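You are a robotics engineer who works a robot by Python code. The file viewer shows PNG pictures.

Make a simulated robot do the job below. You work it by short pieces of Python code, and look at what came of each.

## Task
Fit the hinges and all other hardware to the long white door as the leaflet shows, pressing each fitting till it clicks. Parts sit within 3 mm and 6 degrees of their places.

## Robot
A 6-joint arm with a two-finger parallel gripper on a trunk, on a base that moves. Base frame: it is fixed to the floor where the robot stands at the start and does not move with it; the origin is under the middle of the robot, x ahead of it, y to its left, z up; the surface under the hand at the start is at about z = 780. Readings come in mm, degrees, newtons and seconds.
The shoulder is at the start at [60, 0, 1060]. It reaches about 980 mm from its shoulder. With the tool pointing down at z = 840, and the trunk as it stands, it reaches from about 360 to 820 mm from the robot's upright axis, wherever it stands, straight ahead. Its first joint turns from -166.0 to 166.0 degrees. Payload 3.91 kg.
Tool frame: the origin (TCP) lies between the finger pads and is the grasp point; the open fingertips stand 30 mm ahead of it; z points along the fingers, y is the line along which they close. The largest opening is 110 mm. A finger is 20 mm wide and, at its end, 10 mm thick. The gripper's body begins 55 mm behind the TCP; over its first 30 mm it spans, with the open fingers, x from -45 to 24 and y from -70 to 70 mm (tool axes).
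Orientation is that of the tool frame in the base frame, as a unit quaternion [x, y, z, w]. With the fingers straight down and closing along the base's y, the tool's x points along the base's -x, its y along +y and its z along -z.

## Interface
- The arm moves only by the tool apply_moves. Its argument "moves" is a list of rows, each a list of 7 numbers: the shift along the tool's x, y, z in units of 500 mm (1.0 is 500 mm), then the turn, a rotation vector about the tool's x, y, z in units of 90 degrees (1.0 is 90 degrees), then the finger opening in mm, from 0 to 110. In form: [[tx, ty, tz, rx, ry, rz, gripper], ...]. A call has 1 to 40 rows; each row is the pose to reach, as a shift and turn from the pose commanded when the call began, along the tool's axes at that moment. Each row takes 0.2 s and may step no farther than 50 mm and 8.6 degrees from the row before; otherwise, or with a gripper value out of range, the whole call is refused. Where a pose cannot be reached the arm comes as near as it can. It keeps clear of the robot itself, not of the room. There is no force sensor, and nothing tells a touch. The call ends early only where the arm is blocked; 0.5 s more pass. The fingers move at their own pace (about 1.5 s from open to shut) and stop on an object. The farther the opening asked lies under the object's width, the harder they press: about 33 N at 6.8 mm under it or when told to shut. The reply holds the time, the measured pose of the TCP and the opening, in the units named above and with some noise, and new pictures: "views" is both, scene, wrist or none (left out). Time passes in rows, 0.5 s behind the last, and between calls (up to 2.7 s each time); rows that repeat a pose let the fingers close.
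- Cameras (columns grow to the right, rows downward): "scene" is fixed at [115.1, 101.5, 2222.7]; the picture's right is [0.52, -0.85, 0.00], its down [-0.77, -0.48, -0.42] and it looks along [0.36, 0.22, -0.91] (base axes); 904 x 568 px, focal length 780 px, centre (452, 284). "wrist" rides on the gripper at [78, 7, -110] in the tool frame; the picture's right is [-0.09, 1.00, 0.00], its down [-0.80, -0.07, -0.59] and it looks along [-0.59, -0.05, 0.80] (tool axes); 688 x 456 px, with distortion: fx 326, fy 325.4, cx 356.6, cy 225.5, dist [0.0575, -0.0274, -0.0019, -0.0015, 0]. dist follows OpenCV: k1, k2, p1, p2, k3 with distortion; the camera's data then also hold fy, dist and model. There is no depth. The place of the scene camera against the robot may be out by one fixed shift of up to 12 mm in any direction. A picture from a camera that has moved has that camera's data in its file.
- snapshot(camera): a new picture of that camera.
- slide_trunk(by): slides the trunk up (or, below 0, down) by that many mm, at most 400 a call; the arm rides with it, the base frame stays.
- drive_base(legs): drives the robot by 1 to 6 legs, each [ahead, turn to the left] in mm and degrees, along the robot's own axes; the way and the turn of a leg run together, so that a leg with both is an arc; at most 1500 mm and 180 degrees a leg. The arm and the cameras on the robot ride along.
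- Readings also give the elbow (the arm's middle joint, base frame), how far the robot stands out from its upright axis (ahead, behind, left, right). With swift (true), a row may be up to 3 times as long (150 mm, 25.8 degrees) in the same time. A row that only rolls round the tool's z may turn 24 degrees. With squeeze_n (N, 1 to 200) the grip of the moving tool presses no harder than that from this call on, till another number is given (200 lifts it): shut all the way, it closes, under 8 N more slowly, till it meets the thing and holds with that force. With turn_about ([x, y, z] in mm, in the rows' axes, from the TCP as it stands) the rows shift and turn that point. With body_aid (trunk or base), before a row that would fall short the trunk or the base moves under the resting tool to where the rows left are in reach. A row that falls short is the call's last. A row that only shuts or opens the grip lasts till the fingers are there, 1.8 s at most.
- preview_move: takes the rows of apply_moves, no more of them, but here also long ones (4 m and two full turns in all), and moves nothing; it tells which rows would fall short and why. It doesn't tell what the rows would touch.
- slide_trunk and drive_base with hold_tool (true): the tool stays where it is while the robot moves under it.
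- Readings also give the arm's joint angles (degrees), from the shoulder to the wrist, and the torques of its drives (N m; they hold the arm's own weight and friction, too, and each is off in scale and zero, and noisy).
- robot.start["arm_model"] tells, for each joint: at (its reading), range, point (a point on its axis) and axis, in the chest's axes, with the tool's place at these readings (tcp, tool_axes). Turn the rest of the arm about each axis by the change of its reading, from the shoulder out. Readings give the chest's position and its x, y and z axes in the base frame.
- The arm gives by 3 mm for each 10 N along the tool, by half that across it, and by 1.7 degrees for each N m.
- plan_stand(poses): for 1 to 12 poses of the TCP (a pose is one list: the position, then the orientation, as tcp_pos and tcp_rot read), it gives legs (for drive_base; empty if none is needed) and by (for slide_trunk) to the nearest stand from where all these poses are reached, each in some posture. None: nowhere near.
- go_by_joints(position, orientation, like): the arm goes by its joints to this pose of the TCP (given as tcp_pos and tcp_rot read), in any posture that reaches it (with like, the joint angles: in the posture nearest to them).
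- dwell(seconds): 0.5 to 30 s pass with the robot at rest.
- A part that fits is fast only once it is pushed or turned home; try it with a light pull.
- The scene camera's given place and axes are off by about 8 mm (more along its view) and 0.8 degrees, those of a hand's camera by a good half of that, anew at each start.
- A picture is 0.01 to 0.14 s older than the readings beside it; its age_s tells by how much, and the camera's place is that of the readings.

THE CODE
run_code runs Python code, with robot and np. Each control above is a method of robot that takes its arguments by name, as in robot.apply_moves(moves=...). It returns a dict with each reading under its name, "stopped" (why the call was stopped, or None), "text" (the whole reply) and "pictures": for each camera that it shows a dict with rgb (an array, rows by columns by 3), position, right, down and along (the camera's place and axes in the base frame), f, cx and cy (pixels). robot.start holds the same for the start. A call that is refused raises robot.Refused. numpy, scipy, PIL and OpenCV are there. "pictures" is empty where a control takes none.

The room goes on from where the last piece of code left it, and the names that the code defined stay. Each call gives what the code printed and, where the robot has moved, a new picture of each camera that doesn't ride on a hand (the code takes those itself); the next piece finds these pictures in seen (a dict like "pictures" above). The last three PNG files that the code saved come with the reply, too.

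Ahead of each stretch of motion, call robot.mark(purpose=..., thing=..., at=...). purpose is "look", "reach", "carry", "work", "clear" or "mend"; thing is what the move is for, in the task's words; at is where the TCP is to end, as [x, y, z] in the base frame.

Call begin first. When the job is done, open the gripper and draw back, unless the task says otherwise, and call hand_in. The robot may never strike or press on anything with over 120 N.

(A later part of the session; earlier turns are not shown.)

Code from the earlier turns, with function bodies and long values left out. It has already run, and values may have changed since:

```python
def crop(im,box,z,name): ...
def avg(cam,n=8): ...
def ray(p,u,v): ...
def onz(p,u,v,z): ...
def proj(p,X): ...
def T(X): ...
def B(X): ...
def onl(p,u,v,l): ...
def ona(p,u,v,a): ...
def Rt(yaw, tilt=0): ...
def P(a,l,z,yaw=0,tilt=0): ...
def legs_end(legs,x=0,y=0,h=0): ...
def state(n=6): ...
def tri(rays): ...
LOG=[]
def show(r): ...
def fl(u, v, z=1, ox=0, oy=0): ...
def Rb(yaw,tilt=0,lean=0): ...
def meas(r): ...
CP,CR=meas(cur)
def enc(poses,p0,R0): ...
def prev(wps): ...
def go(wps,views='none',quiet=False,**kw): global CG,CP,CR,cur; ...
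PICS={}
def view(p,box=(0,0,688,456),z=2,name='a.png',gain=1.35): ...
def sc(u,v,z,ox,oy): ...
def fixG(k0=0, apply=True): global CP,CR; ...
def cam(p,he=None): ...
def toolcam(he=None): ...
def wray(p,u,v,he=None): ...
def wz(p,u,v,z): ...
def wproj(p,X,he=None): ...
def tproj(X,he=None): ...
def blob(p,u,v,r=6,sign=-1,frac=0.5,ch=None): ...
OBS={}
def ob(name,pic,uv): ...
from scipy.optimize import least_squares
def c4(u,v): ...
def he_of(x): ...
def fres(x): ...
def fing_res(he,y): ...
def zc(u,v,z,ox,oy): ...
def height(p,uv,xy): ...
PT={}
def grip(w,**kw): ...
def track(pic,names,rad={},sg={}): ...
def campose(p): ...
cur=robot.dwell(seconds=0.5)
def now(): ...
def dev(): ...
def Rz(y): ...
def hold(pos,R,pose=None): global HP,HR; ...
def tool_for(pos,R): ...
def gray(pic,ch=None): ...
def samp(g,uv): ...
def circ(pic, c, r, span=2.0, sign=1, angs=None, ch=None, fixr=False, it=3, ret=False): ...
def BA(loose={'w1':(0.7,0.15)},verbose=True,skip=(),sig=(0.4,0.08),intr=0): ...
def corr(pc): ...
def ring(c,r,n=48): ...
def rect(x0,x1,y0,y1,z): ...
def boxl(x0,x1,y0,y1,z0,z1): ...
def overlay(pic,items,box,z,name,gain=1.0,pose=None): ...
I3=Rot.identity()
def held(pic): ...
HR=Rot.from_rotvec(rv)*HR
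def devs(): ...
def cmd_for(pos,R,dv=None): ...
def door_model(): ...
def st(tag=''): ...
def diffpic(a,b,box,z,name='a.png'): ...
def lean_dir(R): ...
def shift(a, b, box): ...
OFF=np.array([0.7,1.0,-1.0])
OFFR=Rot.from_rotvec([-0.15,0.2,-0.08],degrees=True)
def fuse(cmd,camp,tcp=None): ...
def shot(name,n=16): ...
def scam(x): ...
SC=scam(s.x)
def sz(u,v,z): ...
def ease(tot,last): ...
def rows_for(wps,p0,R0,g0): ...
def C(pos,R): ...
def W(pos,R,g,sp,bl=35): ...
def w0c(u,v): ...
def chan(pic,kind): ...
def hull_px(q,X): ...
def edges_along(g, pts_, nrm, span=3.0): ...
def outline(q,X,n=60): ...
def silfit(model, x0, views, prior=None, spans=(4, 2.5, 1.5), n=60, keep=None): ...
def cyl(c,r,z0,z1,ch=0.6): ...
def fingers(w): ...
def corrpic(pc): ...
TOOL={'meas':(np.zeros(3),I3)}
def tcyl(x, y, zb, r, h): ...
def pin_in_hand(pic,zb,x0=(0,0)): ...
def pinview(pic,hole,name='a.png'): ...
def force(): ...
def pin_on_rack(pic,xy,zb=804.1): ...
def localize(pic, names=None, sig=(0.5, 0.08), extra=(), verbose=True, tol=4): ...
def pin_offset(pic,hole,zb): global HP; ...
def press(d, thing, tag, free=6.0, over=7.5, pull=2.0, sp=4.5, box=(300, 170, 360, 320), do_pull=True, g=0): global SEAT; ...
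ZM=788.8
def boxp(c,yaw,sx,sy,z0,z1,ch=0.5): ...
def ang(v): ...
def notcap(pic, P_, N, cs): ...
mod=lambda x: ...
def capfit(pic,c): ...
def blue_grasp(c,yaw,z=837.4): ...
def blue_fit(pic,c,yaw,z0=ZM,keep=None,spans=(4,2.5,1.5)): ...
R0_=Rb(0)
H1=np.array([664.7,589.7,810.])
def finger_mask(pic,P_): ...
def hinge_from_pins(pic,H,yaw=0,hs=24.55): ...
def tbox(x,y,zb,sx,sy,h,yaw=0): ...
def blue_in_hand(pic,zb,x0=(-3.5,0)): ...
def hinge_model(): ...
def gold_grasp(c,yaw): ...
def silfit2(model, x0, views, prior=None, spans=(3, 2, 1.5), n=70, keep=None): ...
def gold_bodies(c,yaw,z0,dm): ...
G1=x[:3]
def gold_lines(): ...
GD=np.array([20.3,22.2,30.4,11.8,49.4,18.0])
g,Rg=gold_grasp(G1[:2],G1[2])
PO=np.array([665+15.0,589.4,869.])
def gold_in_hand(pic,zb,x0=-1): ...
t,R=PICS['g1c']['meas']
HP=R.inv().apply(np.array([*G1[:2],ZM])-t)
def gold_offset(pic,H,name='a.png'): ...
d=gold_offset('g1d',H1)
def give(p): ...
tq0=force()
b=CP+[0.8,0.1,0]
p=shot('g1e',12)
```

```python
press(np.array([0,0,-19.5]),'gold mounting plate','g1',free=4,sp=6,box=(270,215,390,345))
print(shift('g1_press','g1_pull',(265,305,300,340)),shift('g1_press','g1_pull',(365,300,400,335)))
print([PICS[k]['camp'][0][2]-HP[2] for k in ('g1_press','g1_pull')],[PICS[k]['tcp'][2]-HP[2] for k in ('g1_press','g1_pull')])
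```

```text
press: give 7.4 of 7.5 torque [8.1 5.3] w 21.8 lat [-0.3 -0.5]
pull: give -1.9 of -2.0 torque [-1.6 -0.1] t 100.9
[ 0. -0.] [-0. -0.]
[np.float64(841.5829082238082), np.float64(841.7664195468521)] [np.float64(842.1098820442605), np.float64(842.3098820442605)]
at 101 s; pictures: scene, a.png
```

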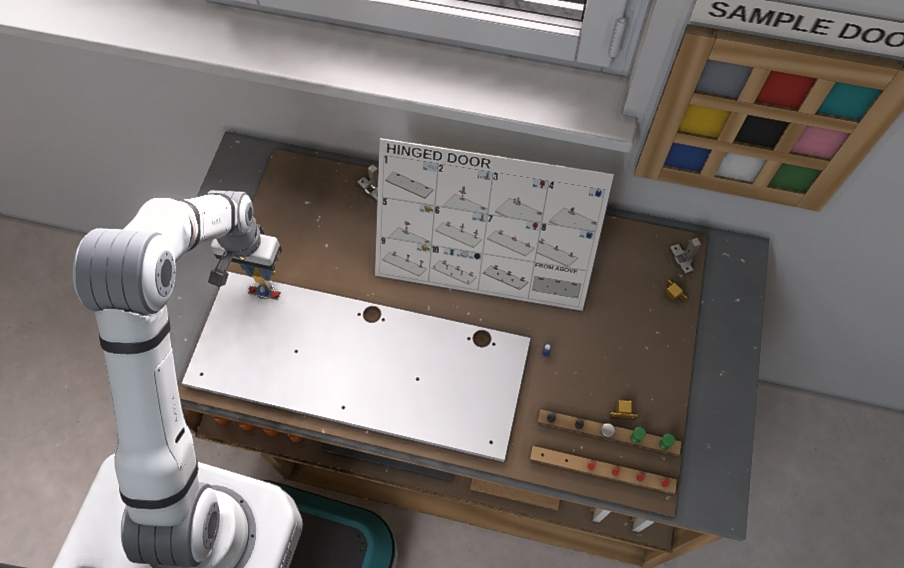

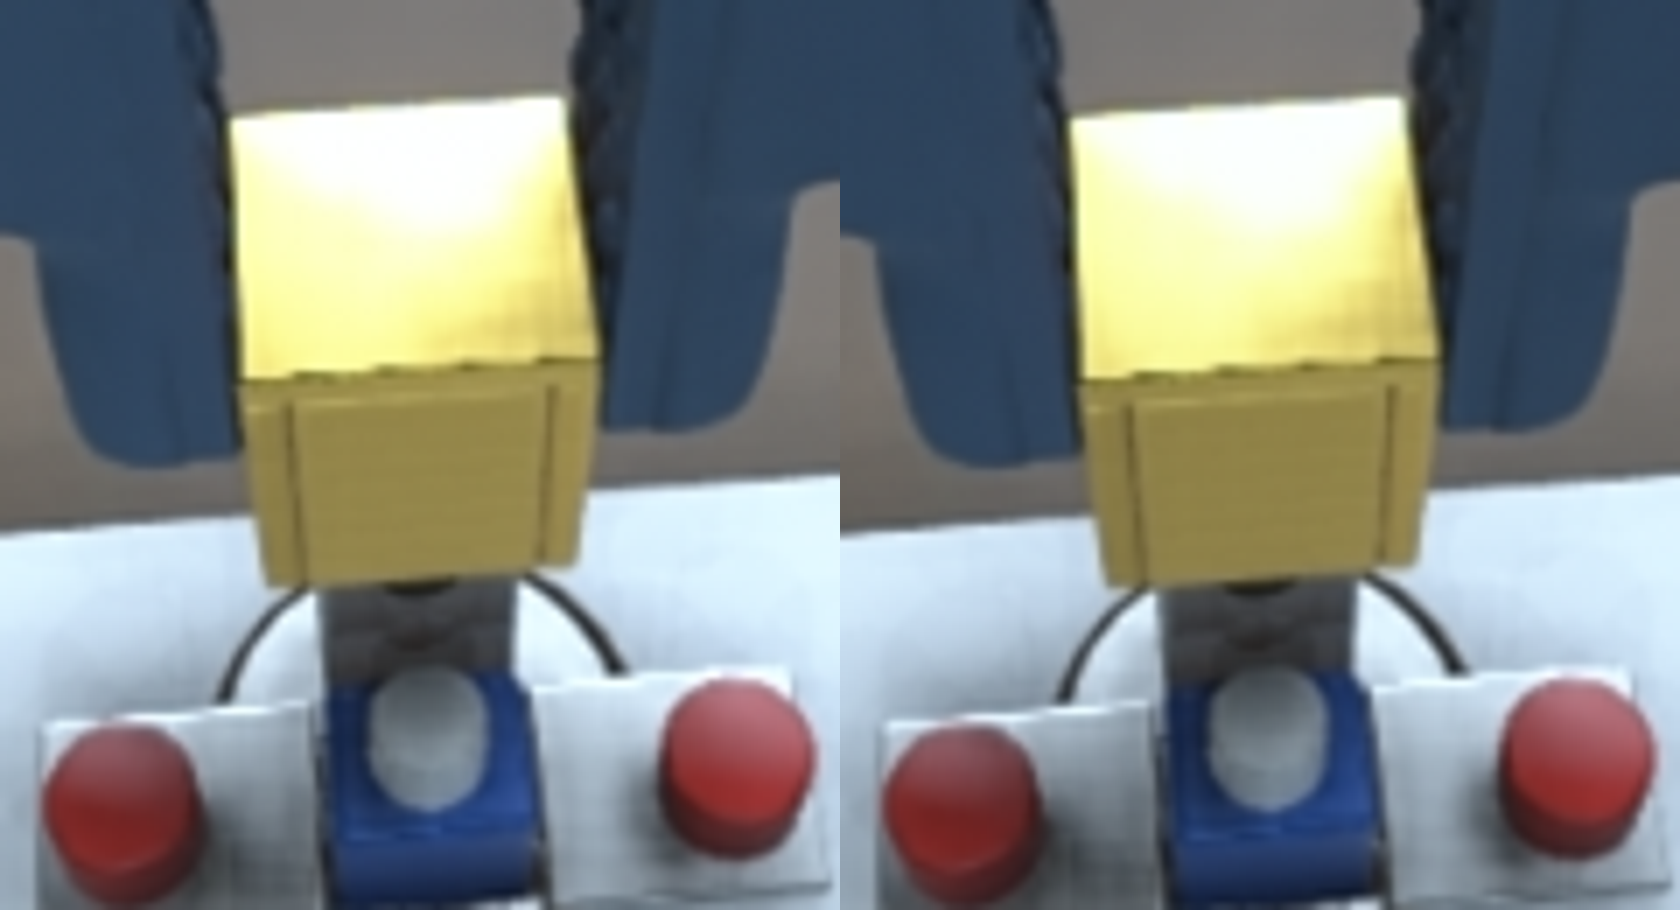

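```python
corrpic('hA1'); corrpic('hA2')
print('base corner',tri([wray('hA1_',519.7,317),wray('hA2_',599,346.5),wray('b1a',658.3,330)]))
print('base edge',wz('hA1_',664,455,792),wz('hA2_',687,437,792),wz('b1a',610,455,792))
print('strut foot',wz('hA1_',607,307.5,792),wz('hA1_',687,365,792),wz('hA1_',616,296,792))
for l in (330,300,280): 
    o,d=wray('hA1_',687,237); print('strut top',o+d*(l-o[1])/d[1])
print('leaf BL',wz('w1_',318.3,265.8,790),sz(375,275.5,790),'BR',wz('w1_',611,222.5,790),sz(583,310,790))
for z in (1020,1035,1050): print(sz(380,138.5,z),sz(613.8,174,z))
print('TR',tri([wray('leaf',541,140.5),ray(SC,613.8,174)]))
view('hA1',(480,220,688,456),5,'a.png',1.0)
```

```text
base corner (array([950. , 398.8, 792.1]), [0.57, 0.45, 0.13])
base edge [833.5 395.5 792. ] [897.7 396.6 792. ] [873.2 395.8 792. ]
strut foot [943.1 315.5 792. ] [879.4 314.9 792. ] [954.  293.6 792. ]
strut top [909.8 330.  887.6]
strut top [925.4 300.  874.2]
strut top [935.9 280.  865.2]
leaf BL [759.2 387.7 790. ] [759.2 389.9 790. ] BR [778.5 -34.1 790. ] [780.  -31.3 790. ]
[ 930.3  405.5 1020. ] [ 950.9  -25.8 1020. ]
[ 920.3  401.3 1035. ] [ 940.6  -24.6 1035. ]
[ 910.2  397.  1050. ] [ 930.3  -23.3 1050. ]
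TR (array([ 927.2,  -23.2, 1054.1]), [0.28, 0.28])
at 101 s; pictures: a.png
```

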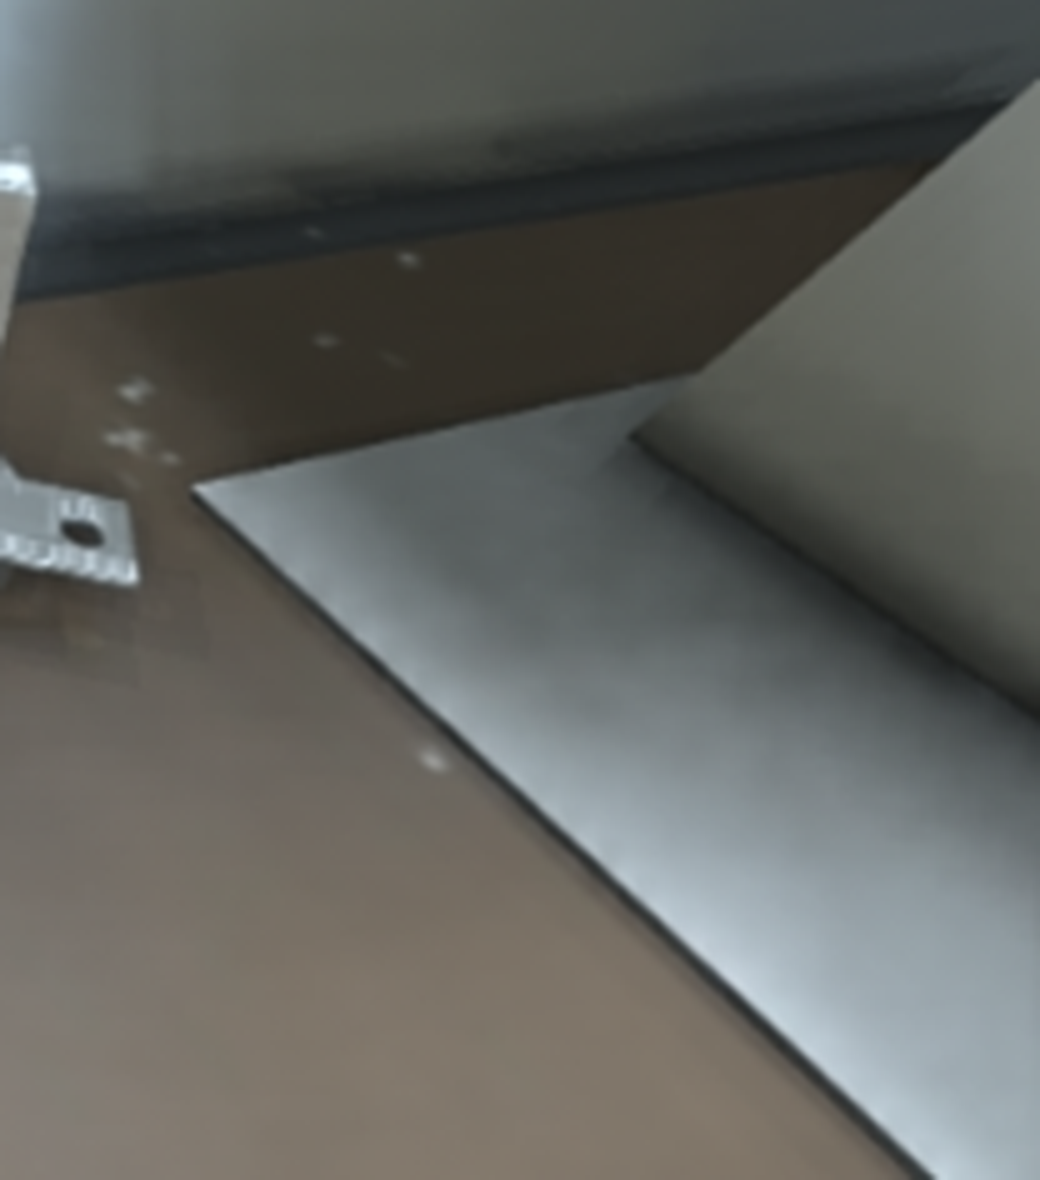

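```python
robot.mark(purpose='clear',thing='gold mounting plate',at=list(B(CP+[0,0,35])))
grip(38,quiet=True)
def hinge_grasp(H,yaw,tilt):
    R=Rb(yaw,tilt); cross=np.array([H[0],H[1],845.])+Rz(yaw).apply([15,0,0]); return cross-R.apply([0,0,12]),R
bl,br=PT['B_l'],PT['B_r']; HB=(bl+br)/2; yB=ang(bl-br)-90; print(HB,yB)
g,Rg=hinge_grasp(HB,yB,22); back=Rz(yB).apply([-1,0,0])
robot.mark(purpose='reach',thing='hinge',at=list(B(g)))
wps=[(CP+[0,0,40],CR,38,18,14),W(g+back*125+[0,15,45],Rg,38,40,30),W(g+back*45+[0,0,12],Rg,38,24)]
prev(wps+[W(g,Rg,38,20)]); go(wps)
p=shot('hB1',24); localize('hB1',['sp1','sp2','sp4','sp5','sp8','sp6']); view(p,gain=1.2)
```

```text
[949.7 453.8 801.7] -31.5157371993811
16 every row is in reach
cmd [919.6 470.9 869.1] dev [1.45, -0.73, -0.93] rot [0.04, 0.3, -0.08] w 37.8 j [-3.2, 54.3, 0.0, 75.0, -20.8, 33.7, 47.8] t 104.4
hB1 loc [-0.71, -0.35, -0.94, 0.04, -0.02, -0.11] ['sp1', 'sp2', 'sp4', 'sp5', 'sp8'] res [0.2, 0.4, 0.2, 0.2, 0.4] tcp [919.6, 471.23, 866.99]
at 104 s; pictures: scene, a.png
```

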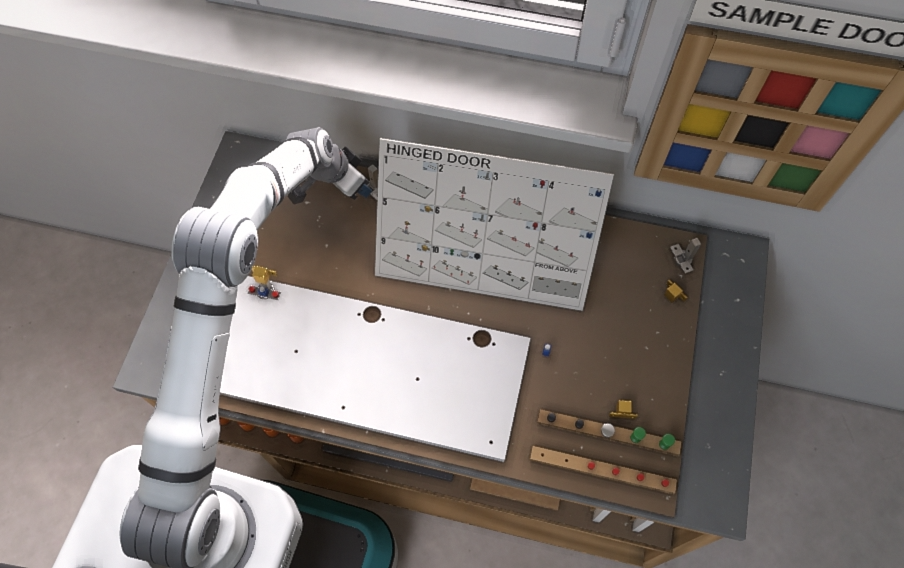

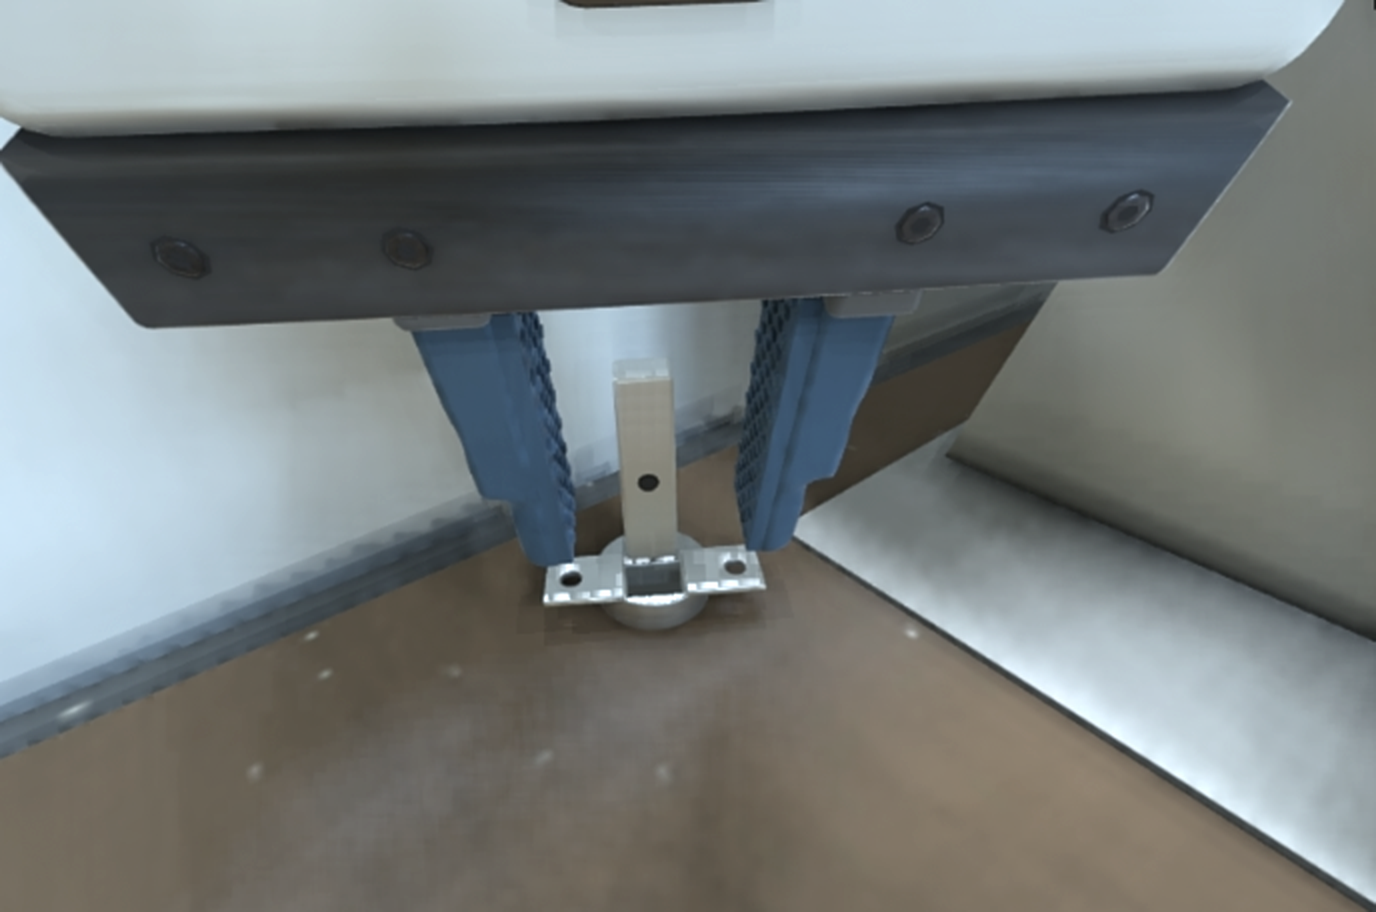

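```python
ob('B_l','hB1',blob('hB1',285,289,8)); ob('B_r','hB1',blob('hB1',367.5,283.3,8))
bl,br=wz('hB1',*OBS['B_l']['hB1'],801.9),wz('hB1',*OBS['B_r']['hB1'],801.9); print(bl,br,(bl+br)/2,ang(bl-br)-90,np.linalg.norm(bl-br))
off=PICS['hB1']['meas'][0]-CP
go([(g-off+back*10,CR,30,20,8),(g-off,CR,30,10)],quiet=True)
grip(0); p=shot('hB2',24); localize('hB2',['sp1','sp2','sp4','sp5','sp8','sp6']); view(p,(230,170,430,400),5,gain=1.1)
```

```text
[962.4 474.7 801.9] [936.7 433.1 801.9] [949.6 453.9 801.9] -31.594668644447644 48.90866472706392
cmd [958.6 448.  858.3] dev [2.88, 1.16, -1.66] rot [0.04, 0.3, -0.08] w 15.4 j [-1.3, 61.0, 0.0, 62.6, -17.4, 38.6, 42.3] t 106.7
hB2 loc [-0.37, -0.44, -0.93, 0.02, -0.02, -0.11] ['sp4', 'sp5', 'sp8'] res [0.1, 0.2, 0.4] tcp [959.35, 448.76, 856.17]
at 107 s; pictures: scene, a.png
```

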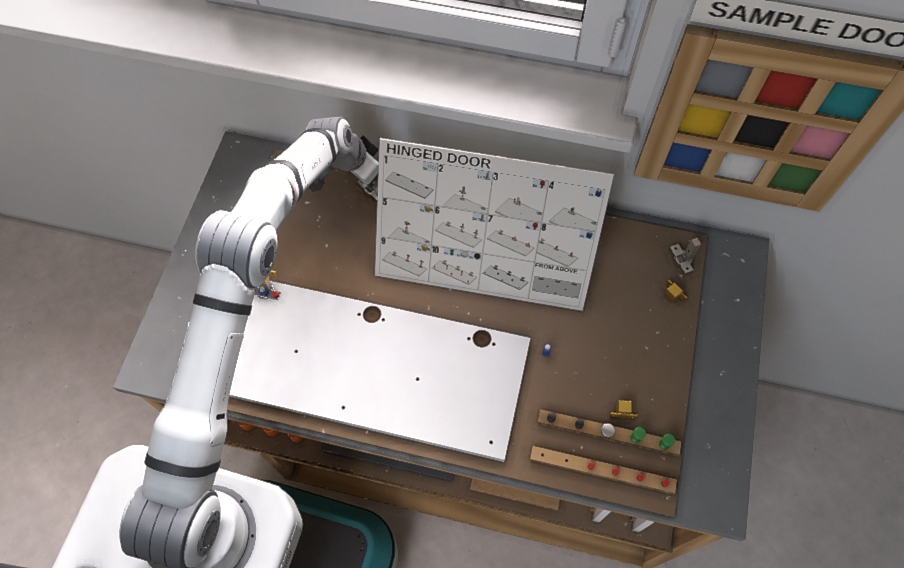

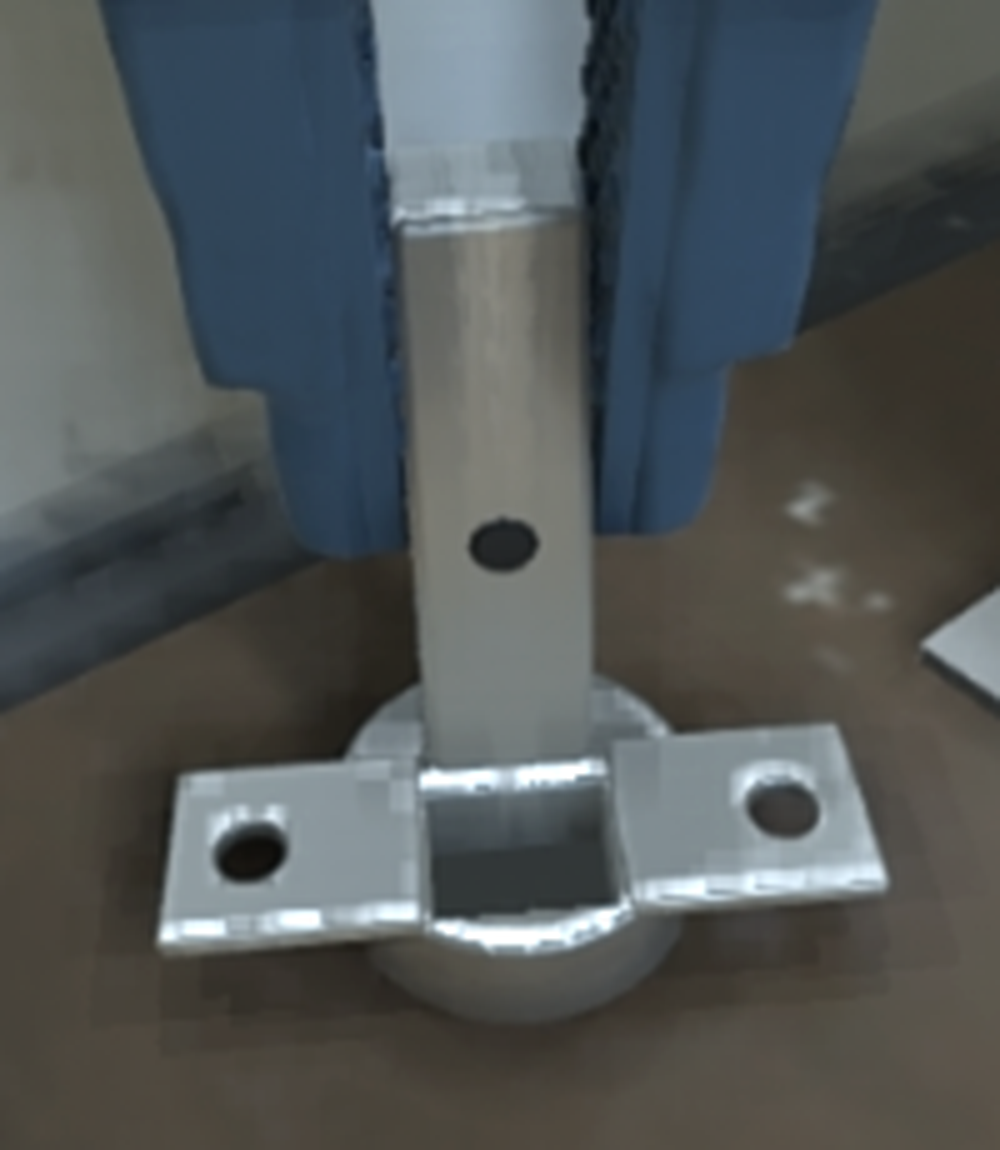

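```python
def hold_hinge(pic,uvl,uvr,r=9):
    global HR
    bl,br=wz(pic,*blob(pic,*uvl,r),801.8),wz(pic,*blob(pic,*uvr,r),801.8); y=ang(bl-br)-90
    hold((bl+br)/2+[0,0,1.0],Rz(y),PICS[pic]['meas']); print('hinge',(bl+br)/2,round(y,2),round(np.linalg.norm(bl-br),2),'HP',HP,'y axis in tool',HR.apply([0,1,0]).round(4).tolist())
hold_hinge('hB2',zc(250,852,5,230,170),zc(783,808,5,230,170))
H2=np.array([663.8,369.7,810.])
ph,Rh=tool_for(H2+[0,0,24],I3); print(ph)
robot.mark(purpose='carry',thing='hinge',at=list(B(ph-[0,0,24])))
wps=[(CP+[0,0,16]+back*3,CR,0,9,8),(CP+back*125+[0,15,40],CR,0,36,30),W((725,478,915),Rb(-12,22),0,40,35),W(ph+[0,6,26],Rh,0,36,16),W(ph,Rh,0,16)]
prev(wps); go(wps)
p=shot('cB1',24); view(p,gain=1.0)
```

```text
hinge [950.1 454.6 801.8] -31.51 48.91 HP [30.   0.  45.5] y axis in tool [0.004, 1.0, 0.0002]
[674.7 369.5 887.4]
16 every row is in reach
cmd [674.  368.5 888.4] dev [1.0, 1.66, -1.97] rot [0.16, 0.28, -0.06] w 15.4 j [16.0, 28.7, 0.0, 125.1, 52.3, 8.9, -68.9] t 110.5
at 110 s; pictures: scene, a.png
```

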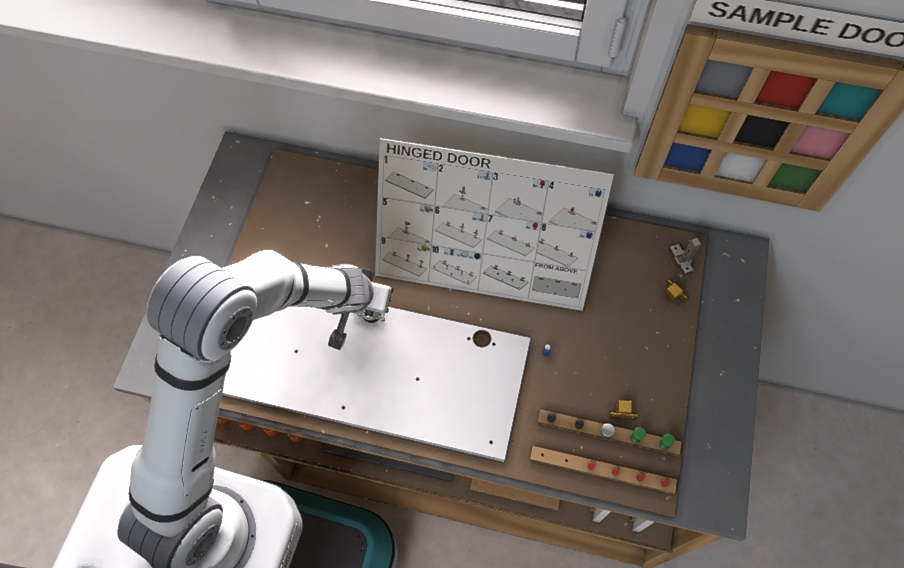

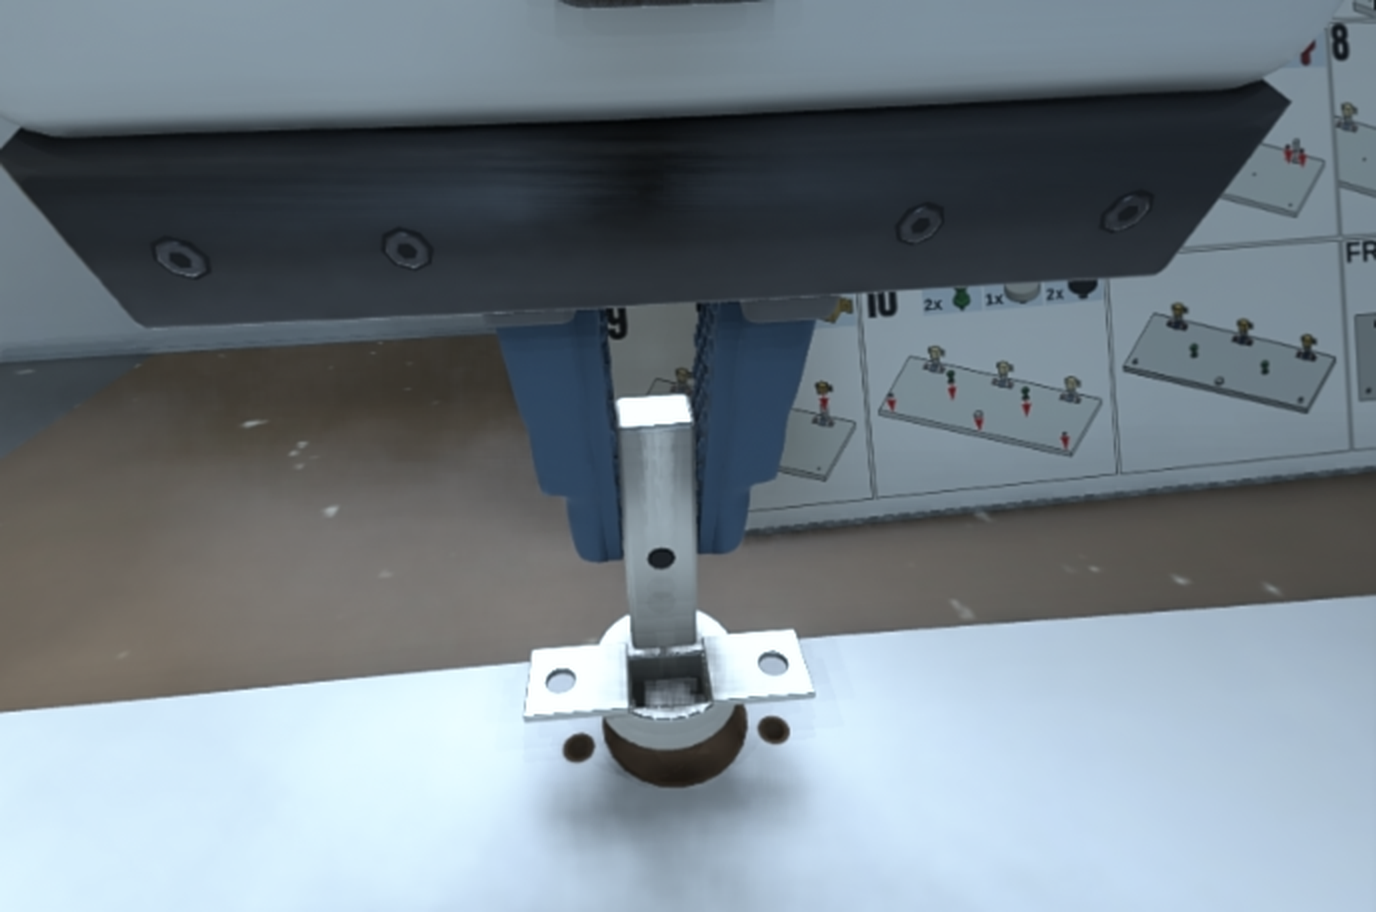

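```python
localize('cB1',['sp15','sp3'])
def hinge_offset(pic,H,zd=808.0):
    l_=circ(pic,[H[0],H[1]+24.5,zd],3.9,2.5); r_=circ(pic,[H[0],H[1]-24.5,zd],3.9,2.5); c_=circ(pic,[H[0]+6,H[1],zd],18.35,2,angs=np.arange(115,246,4),fixr=True)
    m=(l_[0]+r_[0])/2; y=ang(l_[0]-r_[0])-90; hp,hR=held(pic)
    print('door',m,round(y,2),'spacing',round(np.linalg.norm(l_[0]-r_[0]),2),'r',round(l_[1],2),round(r_[1],2),'cup',c_[0],'| hinge',hp,hR.as_rotvec(degrees=True).round(2).tolist())
    overlay(pic,[(hinge_model(),hp,hR,(255,0,0)),(door_model(),m,Rz(y),(0,255,0))],(255,190,420,400),6,'a.png',gain=0.9)
    return m+[0,0,2]-hp,y,hR
d,y,hR=hinge_offset('cB1',H2); print(d)
view('cB1',(430,130,688,240),6,'b.png',1.6)
```

```text
cB1 loc [-0.01, 0.71, 0.51, 0.06, -0.03, 0.02] ['sp15', 'sp3'] res [0.3, 0.1] tcp [674.35, 370.4, 887.33]
door [664.1 369.3 808. ] 0.01 spacing 48.74 r 3.91 3.93 cup [669.8 369.3 808. ] | hinge [663.5 370.8 834. ] [0.23, -0.03, -0.15]
[  0.6  -1.5 -24. ]
at 110 s; pictures: a.png, b.png
```

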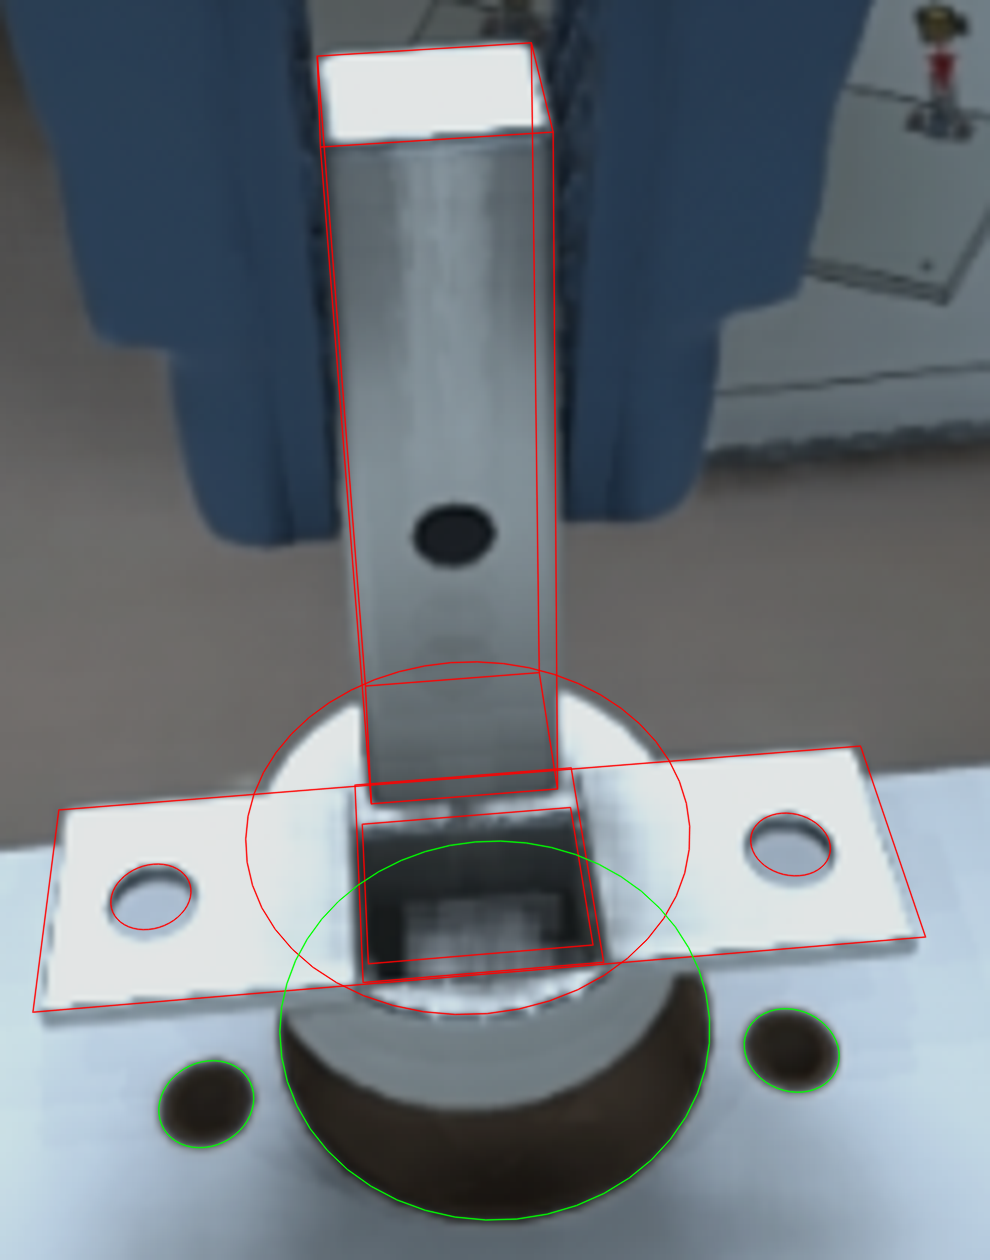

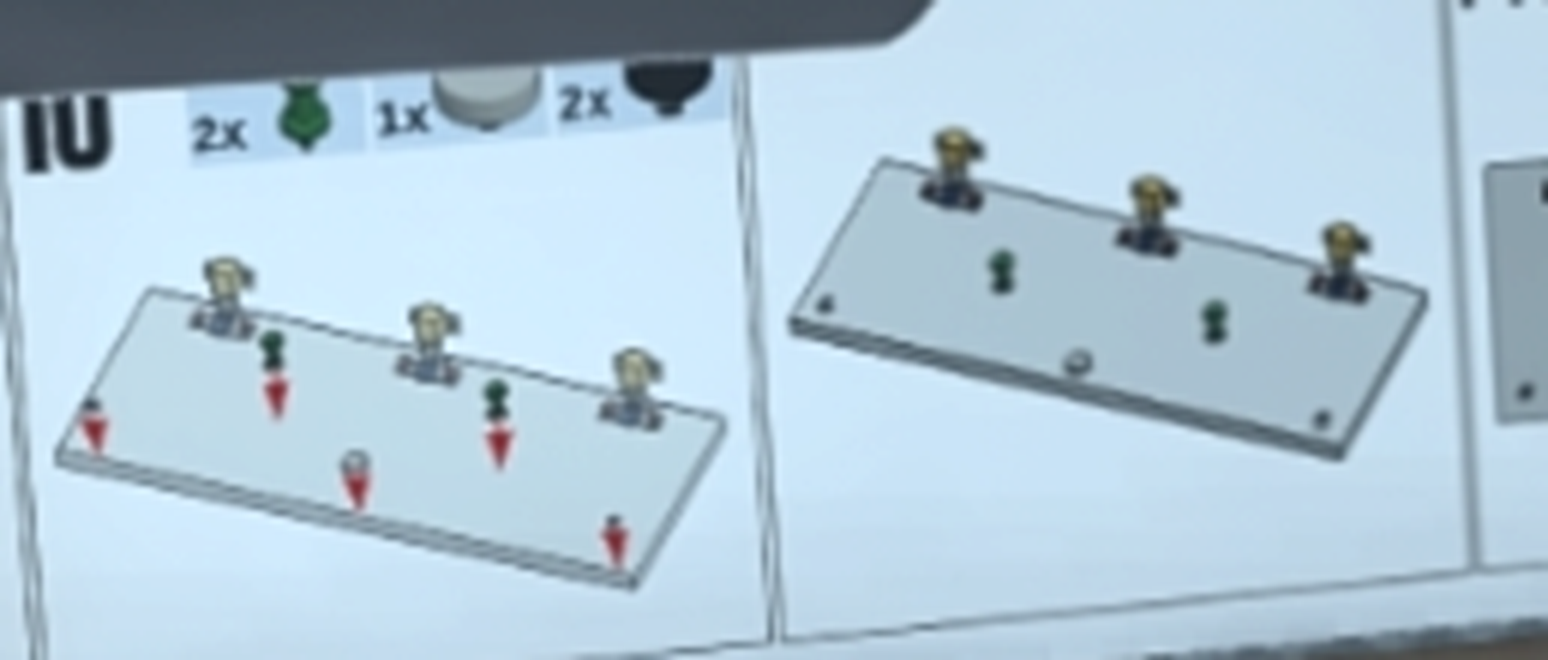

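```python
CRn=Rz(y-hR.as_rotvec(degrees=True)[2])*CR
tq0=force(); b=CP+[d[0],d[1],0]; SEAT=b+[0,0,d[2]]
robot.mark(purpose='work',thing='hinge',at=list(B(SEAT+OFF)))
go([(b+[0,0,-6],CRn,0,5,1),(SEAT,CRn,0,5,1),(SEAT+lean_dir(CR)*5,CRn,0,4)],quiet=True)
p=shot('cB2',16); print(give(p),force()-tq0,cur['joint angles']); view(p,(245,280,425,390),7,gain=1.0)
```

```text
[-0.1  1.4  6.1] [10.1  8.7] [16.1, 32.0, 0.0, 125.0, 75.2, 7.3, -92.6]
at 112 s; pictures: scene, a.png
```

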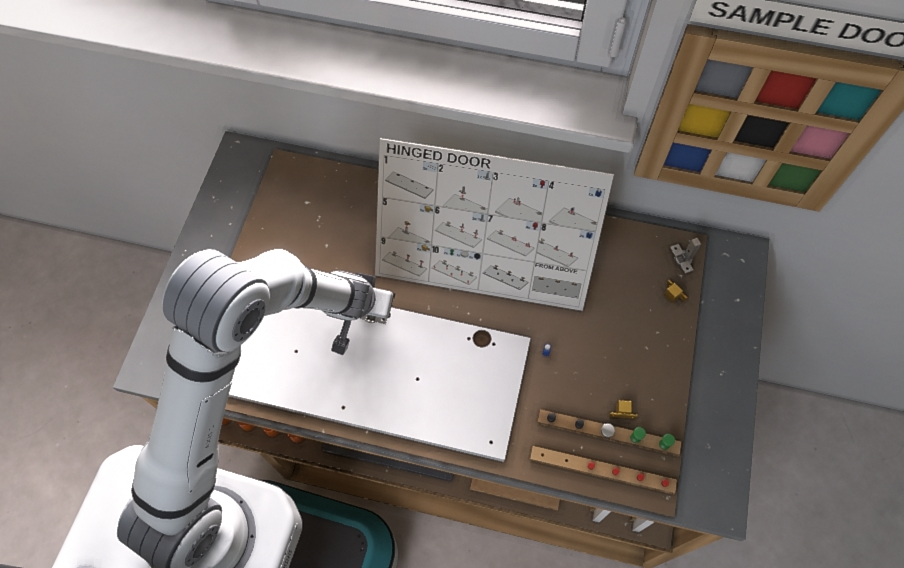

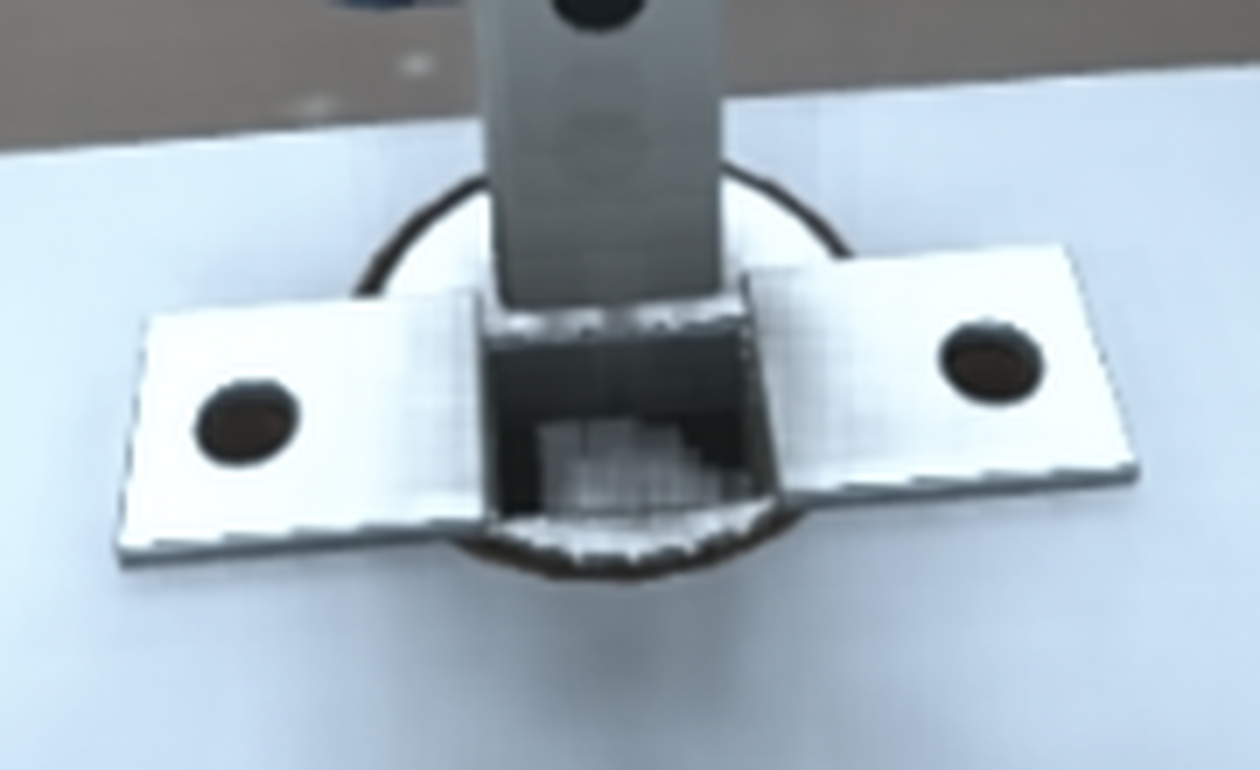

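```python
robot.mark(purpose='clear',thing='hinge',at=list(B([630,385,960])))
go([(SEAT+[0,0,0.3],CR,0,6)],quiet=True); grip(36,quiet=True)
go([(CP+[-22,0,36],CR,40,20,18),W((640,385,960),Rb(0,12),44,30)])
p=shot('cB3',16); view(p,gain=1.0)
x0,y0,h0=cur['robot x, y, heading']; ch=np.array(cur['chest position'])
legs=[[-153,-87.5],[556,0],[157,90]]
x,y,h=legs_end(legs,ch[0],ch[1],h0); print(T([x,y,0]),h-18.2)
```

```text
cmd [639.3 384.  961. ] dev [1.51, 0.7, -0.2] rot [-0.16, -0.02, 0.24] w 44.2 j [14.1, 17.9, 0.0, 124.1, 8.1, 26.6, -23.9] t 115.5
[142.2 -48.9   0. ] 0.0
at 115 s; pictures: scene, a.png
```

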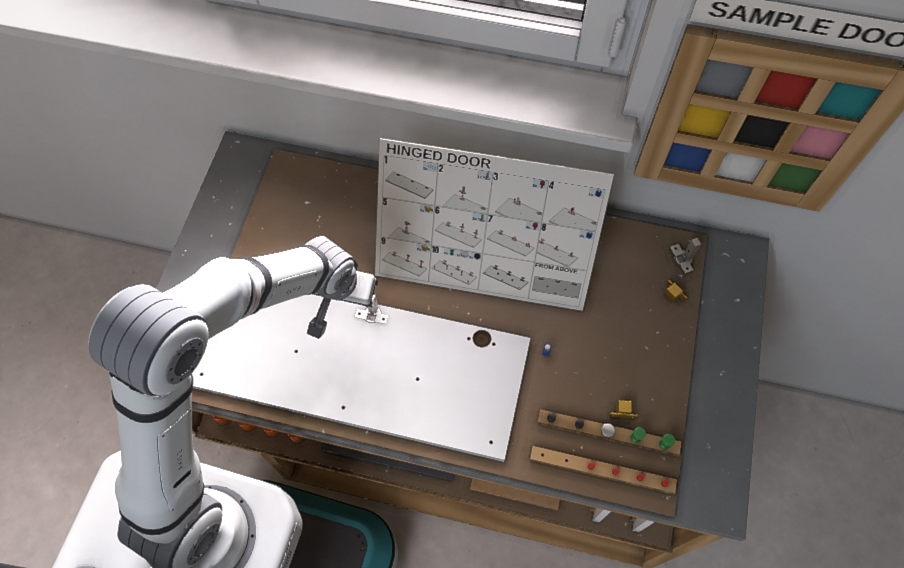

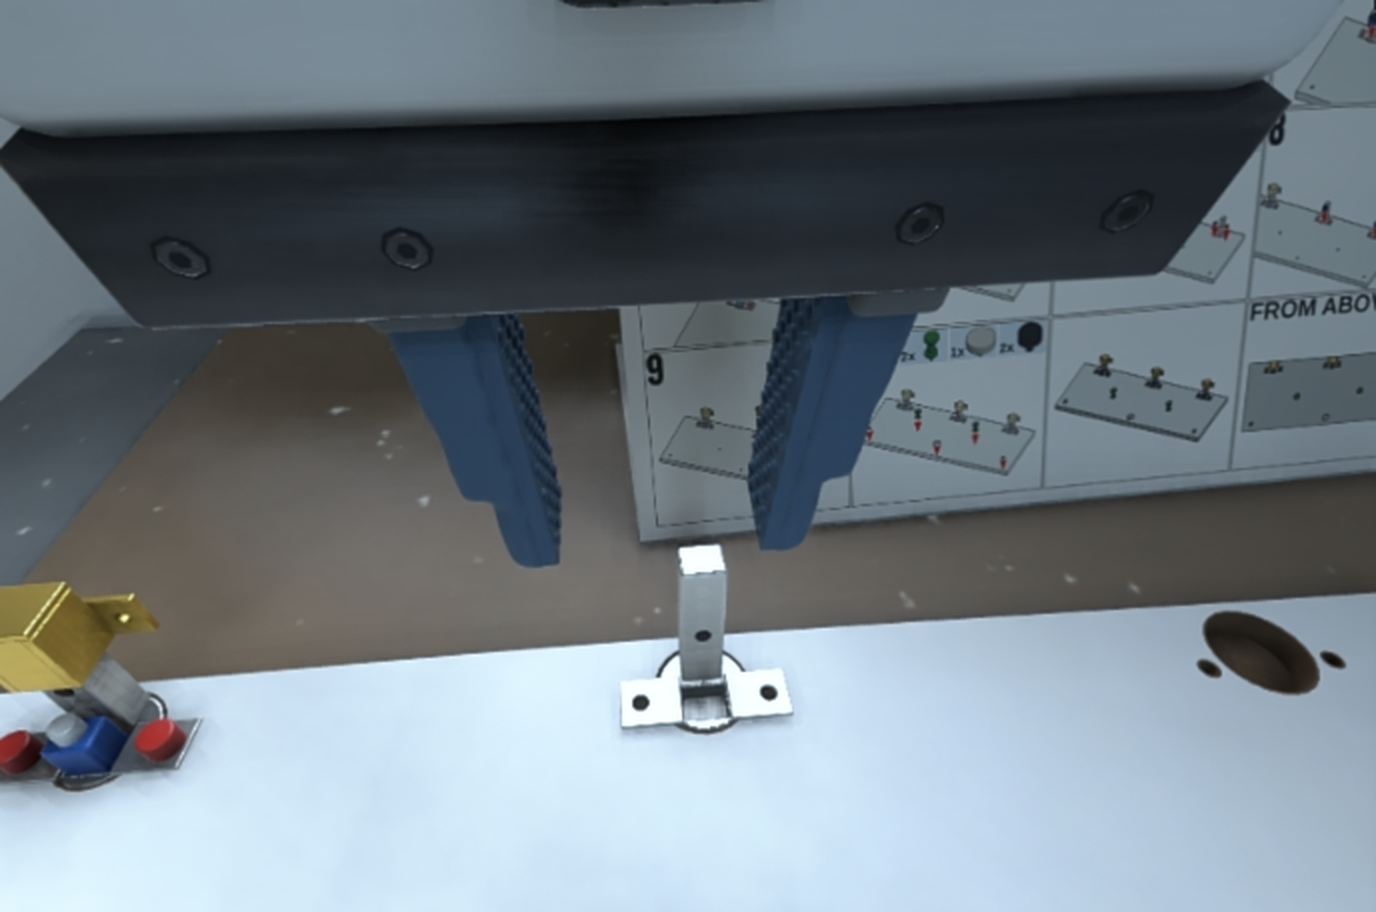

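```python
robot.mark(purpose='reach',thing='hinge',at=list(B([645,-170,960])))
r=robot.drive_base(legs=[[-153,-87.5],[535,0]]); show(r)
c=T(r['chest position']); ax=np.array(r['chest axes']); hd=np.degrees(np.arctan2(ax[0][1],ax[0][0]))-18.2; print(c,hd)
def solve_arc(c,hd,goal,hg):
    f=lambda x:np.array(legs_end([[x[0],0],[x[1],hg-hd]],c[0],c[1],hd)[:2])-goal
    s=least_squares(f,[20,157]); return [[float(s.x[0]),0],[float(s.x[1]),float(hg-hd)]]
lg=solve_arc(c,hd,np.array([140,-50]),0); print(lg)
```

```text
stopped stopped in leg 1: the robot was blocked (the scanner: something stands in the base's way); the commanded pose is now the measured one | tcp [529.7 232.3 961.2] w 44.2 | j [14.1, 17.9, 0.0, 124.1, 8.2, 26.6, -23.9] | base [104.8 526.6] -23.7 chest [ 104.6  525.8 1059.8] t 121.5
[ 104.6  525.8 1059.8] -23.524628680524593
[[2730.0748893080768, 0], [-2538.4687753344756, 23.524628680524593]]
at 122 s; pictures: scene
```

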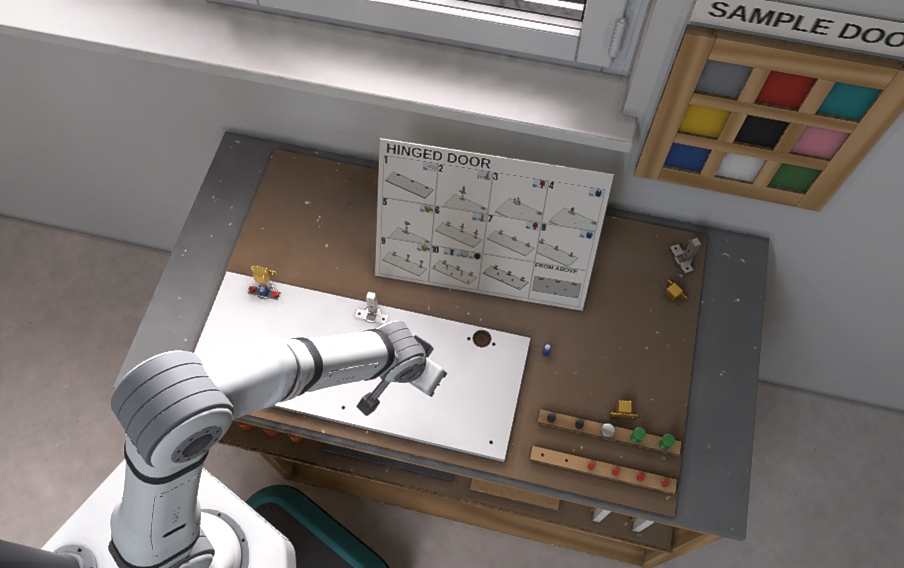

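```python
legs=[[-72,0],[0,-66.5],[600,0]]
print(legs_end(legs,c[0],c[1],hd))
robot.mark(purpose='reach',thing='hinge',at=list(B([645,-170,960])))
r=robot.drive_base(legs=legs); show(r)
def basepose(r):
    c=T(r['chest position']); ax=np.array(r['chest axes']); return c,np.degrees(np.arctan2(ax[0][1],ax[0][0]))-18.2
c,hd=basepose(r); print(c,hd)
```

```text
(np.float64(38.297568310484735), np.float64(-45.41596984705723), np.float64(-90.02462868052459))
stopped None | tcp [ -30.3 -569.2  960.7] w 44.2 | j [14.1, 17.8, 0.0, 124.1, 8.3, 26.5, -24.0] | base [ 57.3 -58.8] -88.6 chest [  56.2  -59.5 1060.6] t 129.9
[  56.2  -59.5 1060.6] -88.71769313784911
at 130 s; pictures: scene
```

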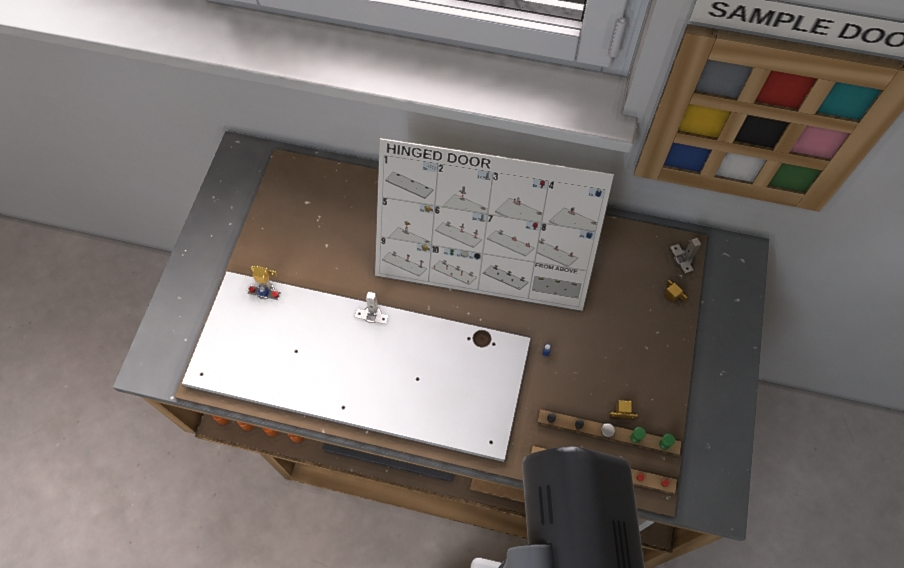

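```python
r=robot.drive_base(legs=[[0,89.0],[84,0]]); show(r); cur=r
c,hd=basepose(r); print(c,hd)
```

```text
stopped None | tcp [ 650.1 -154.1  960.3] w 44.2 | j [14.0, 17.9, 0.0, 124.1, 8.1, 26.6, -23.7] | base [137.7 -82.3] 2.8 chest [ 139.   -83.5 1060.3] t 135.6
[ 139.   -83.5 1060.3] 2.9428173953321277
at 136 s; pictures: scene
```

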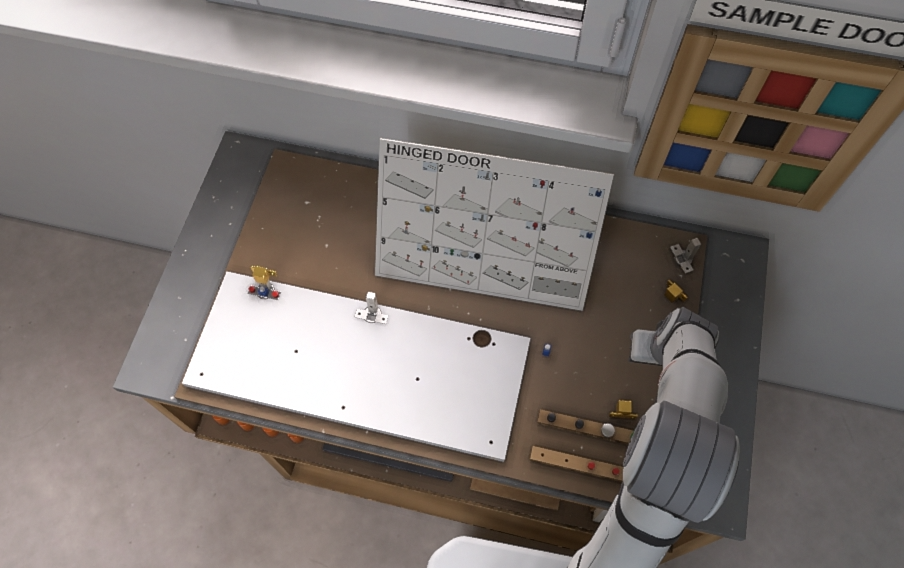

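```python
cp=now(); CP=(cp[0]+meas(cur)[0])/2; CR=cp[1]; OFF=np.zeros(3); OFFR=I3; K0=len(LOG)
print(cp[0],meas(cur)[0],(CR*Rb(5.4,12).inv()).as_rotvec(degrees=True))
p=shot('r0',24); view(p,gain=1.2)
```

```text
[ 649.2 -154.3  959.6] [ 650.1 -154.1  960.3] [ 0.2 -0.2  0.2]
at 136 s; pictures: a.png
```

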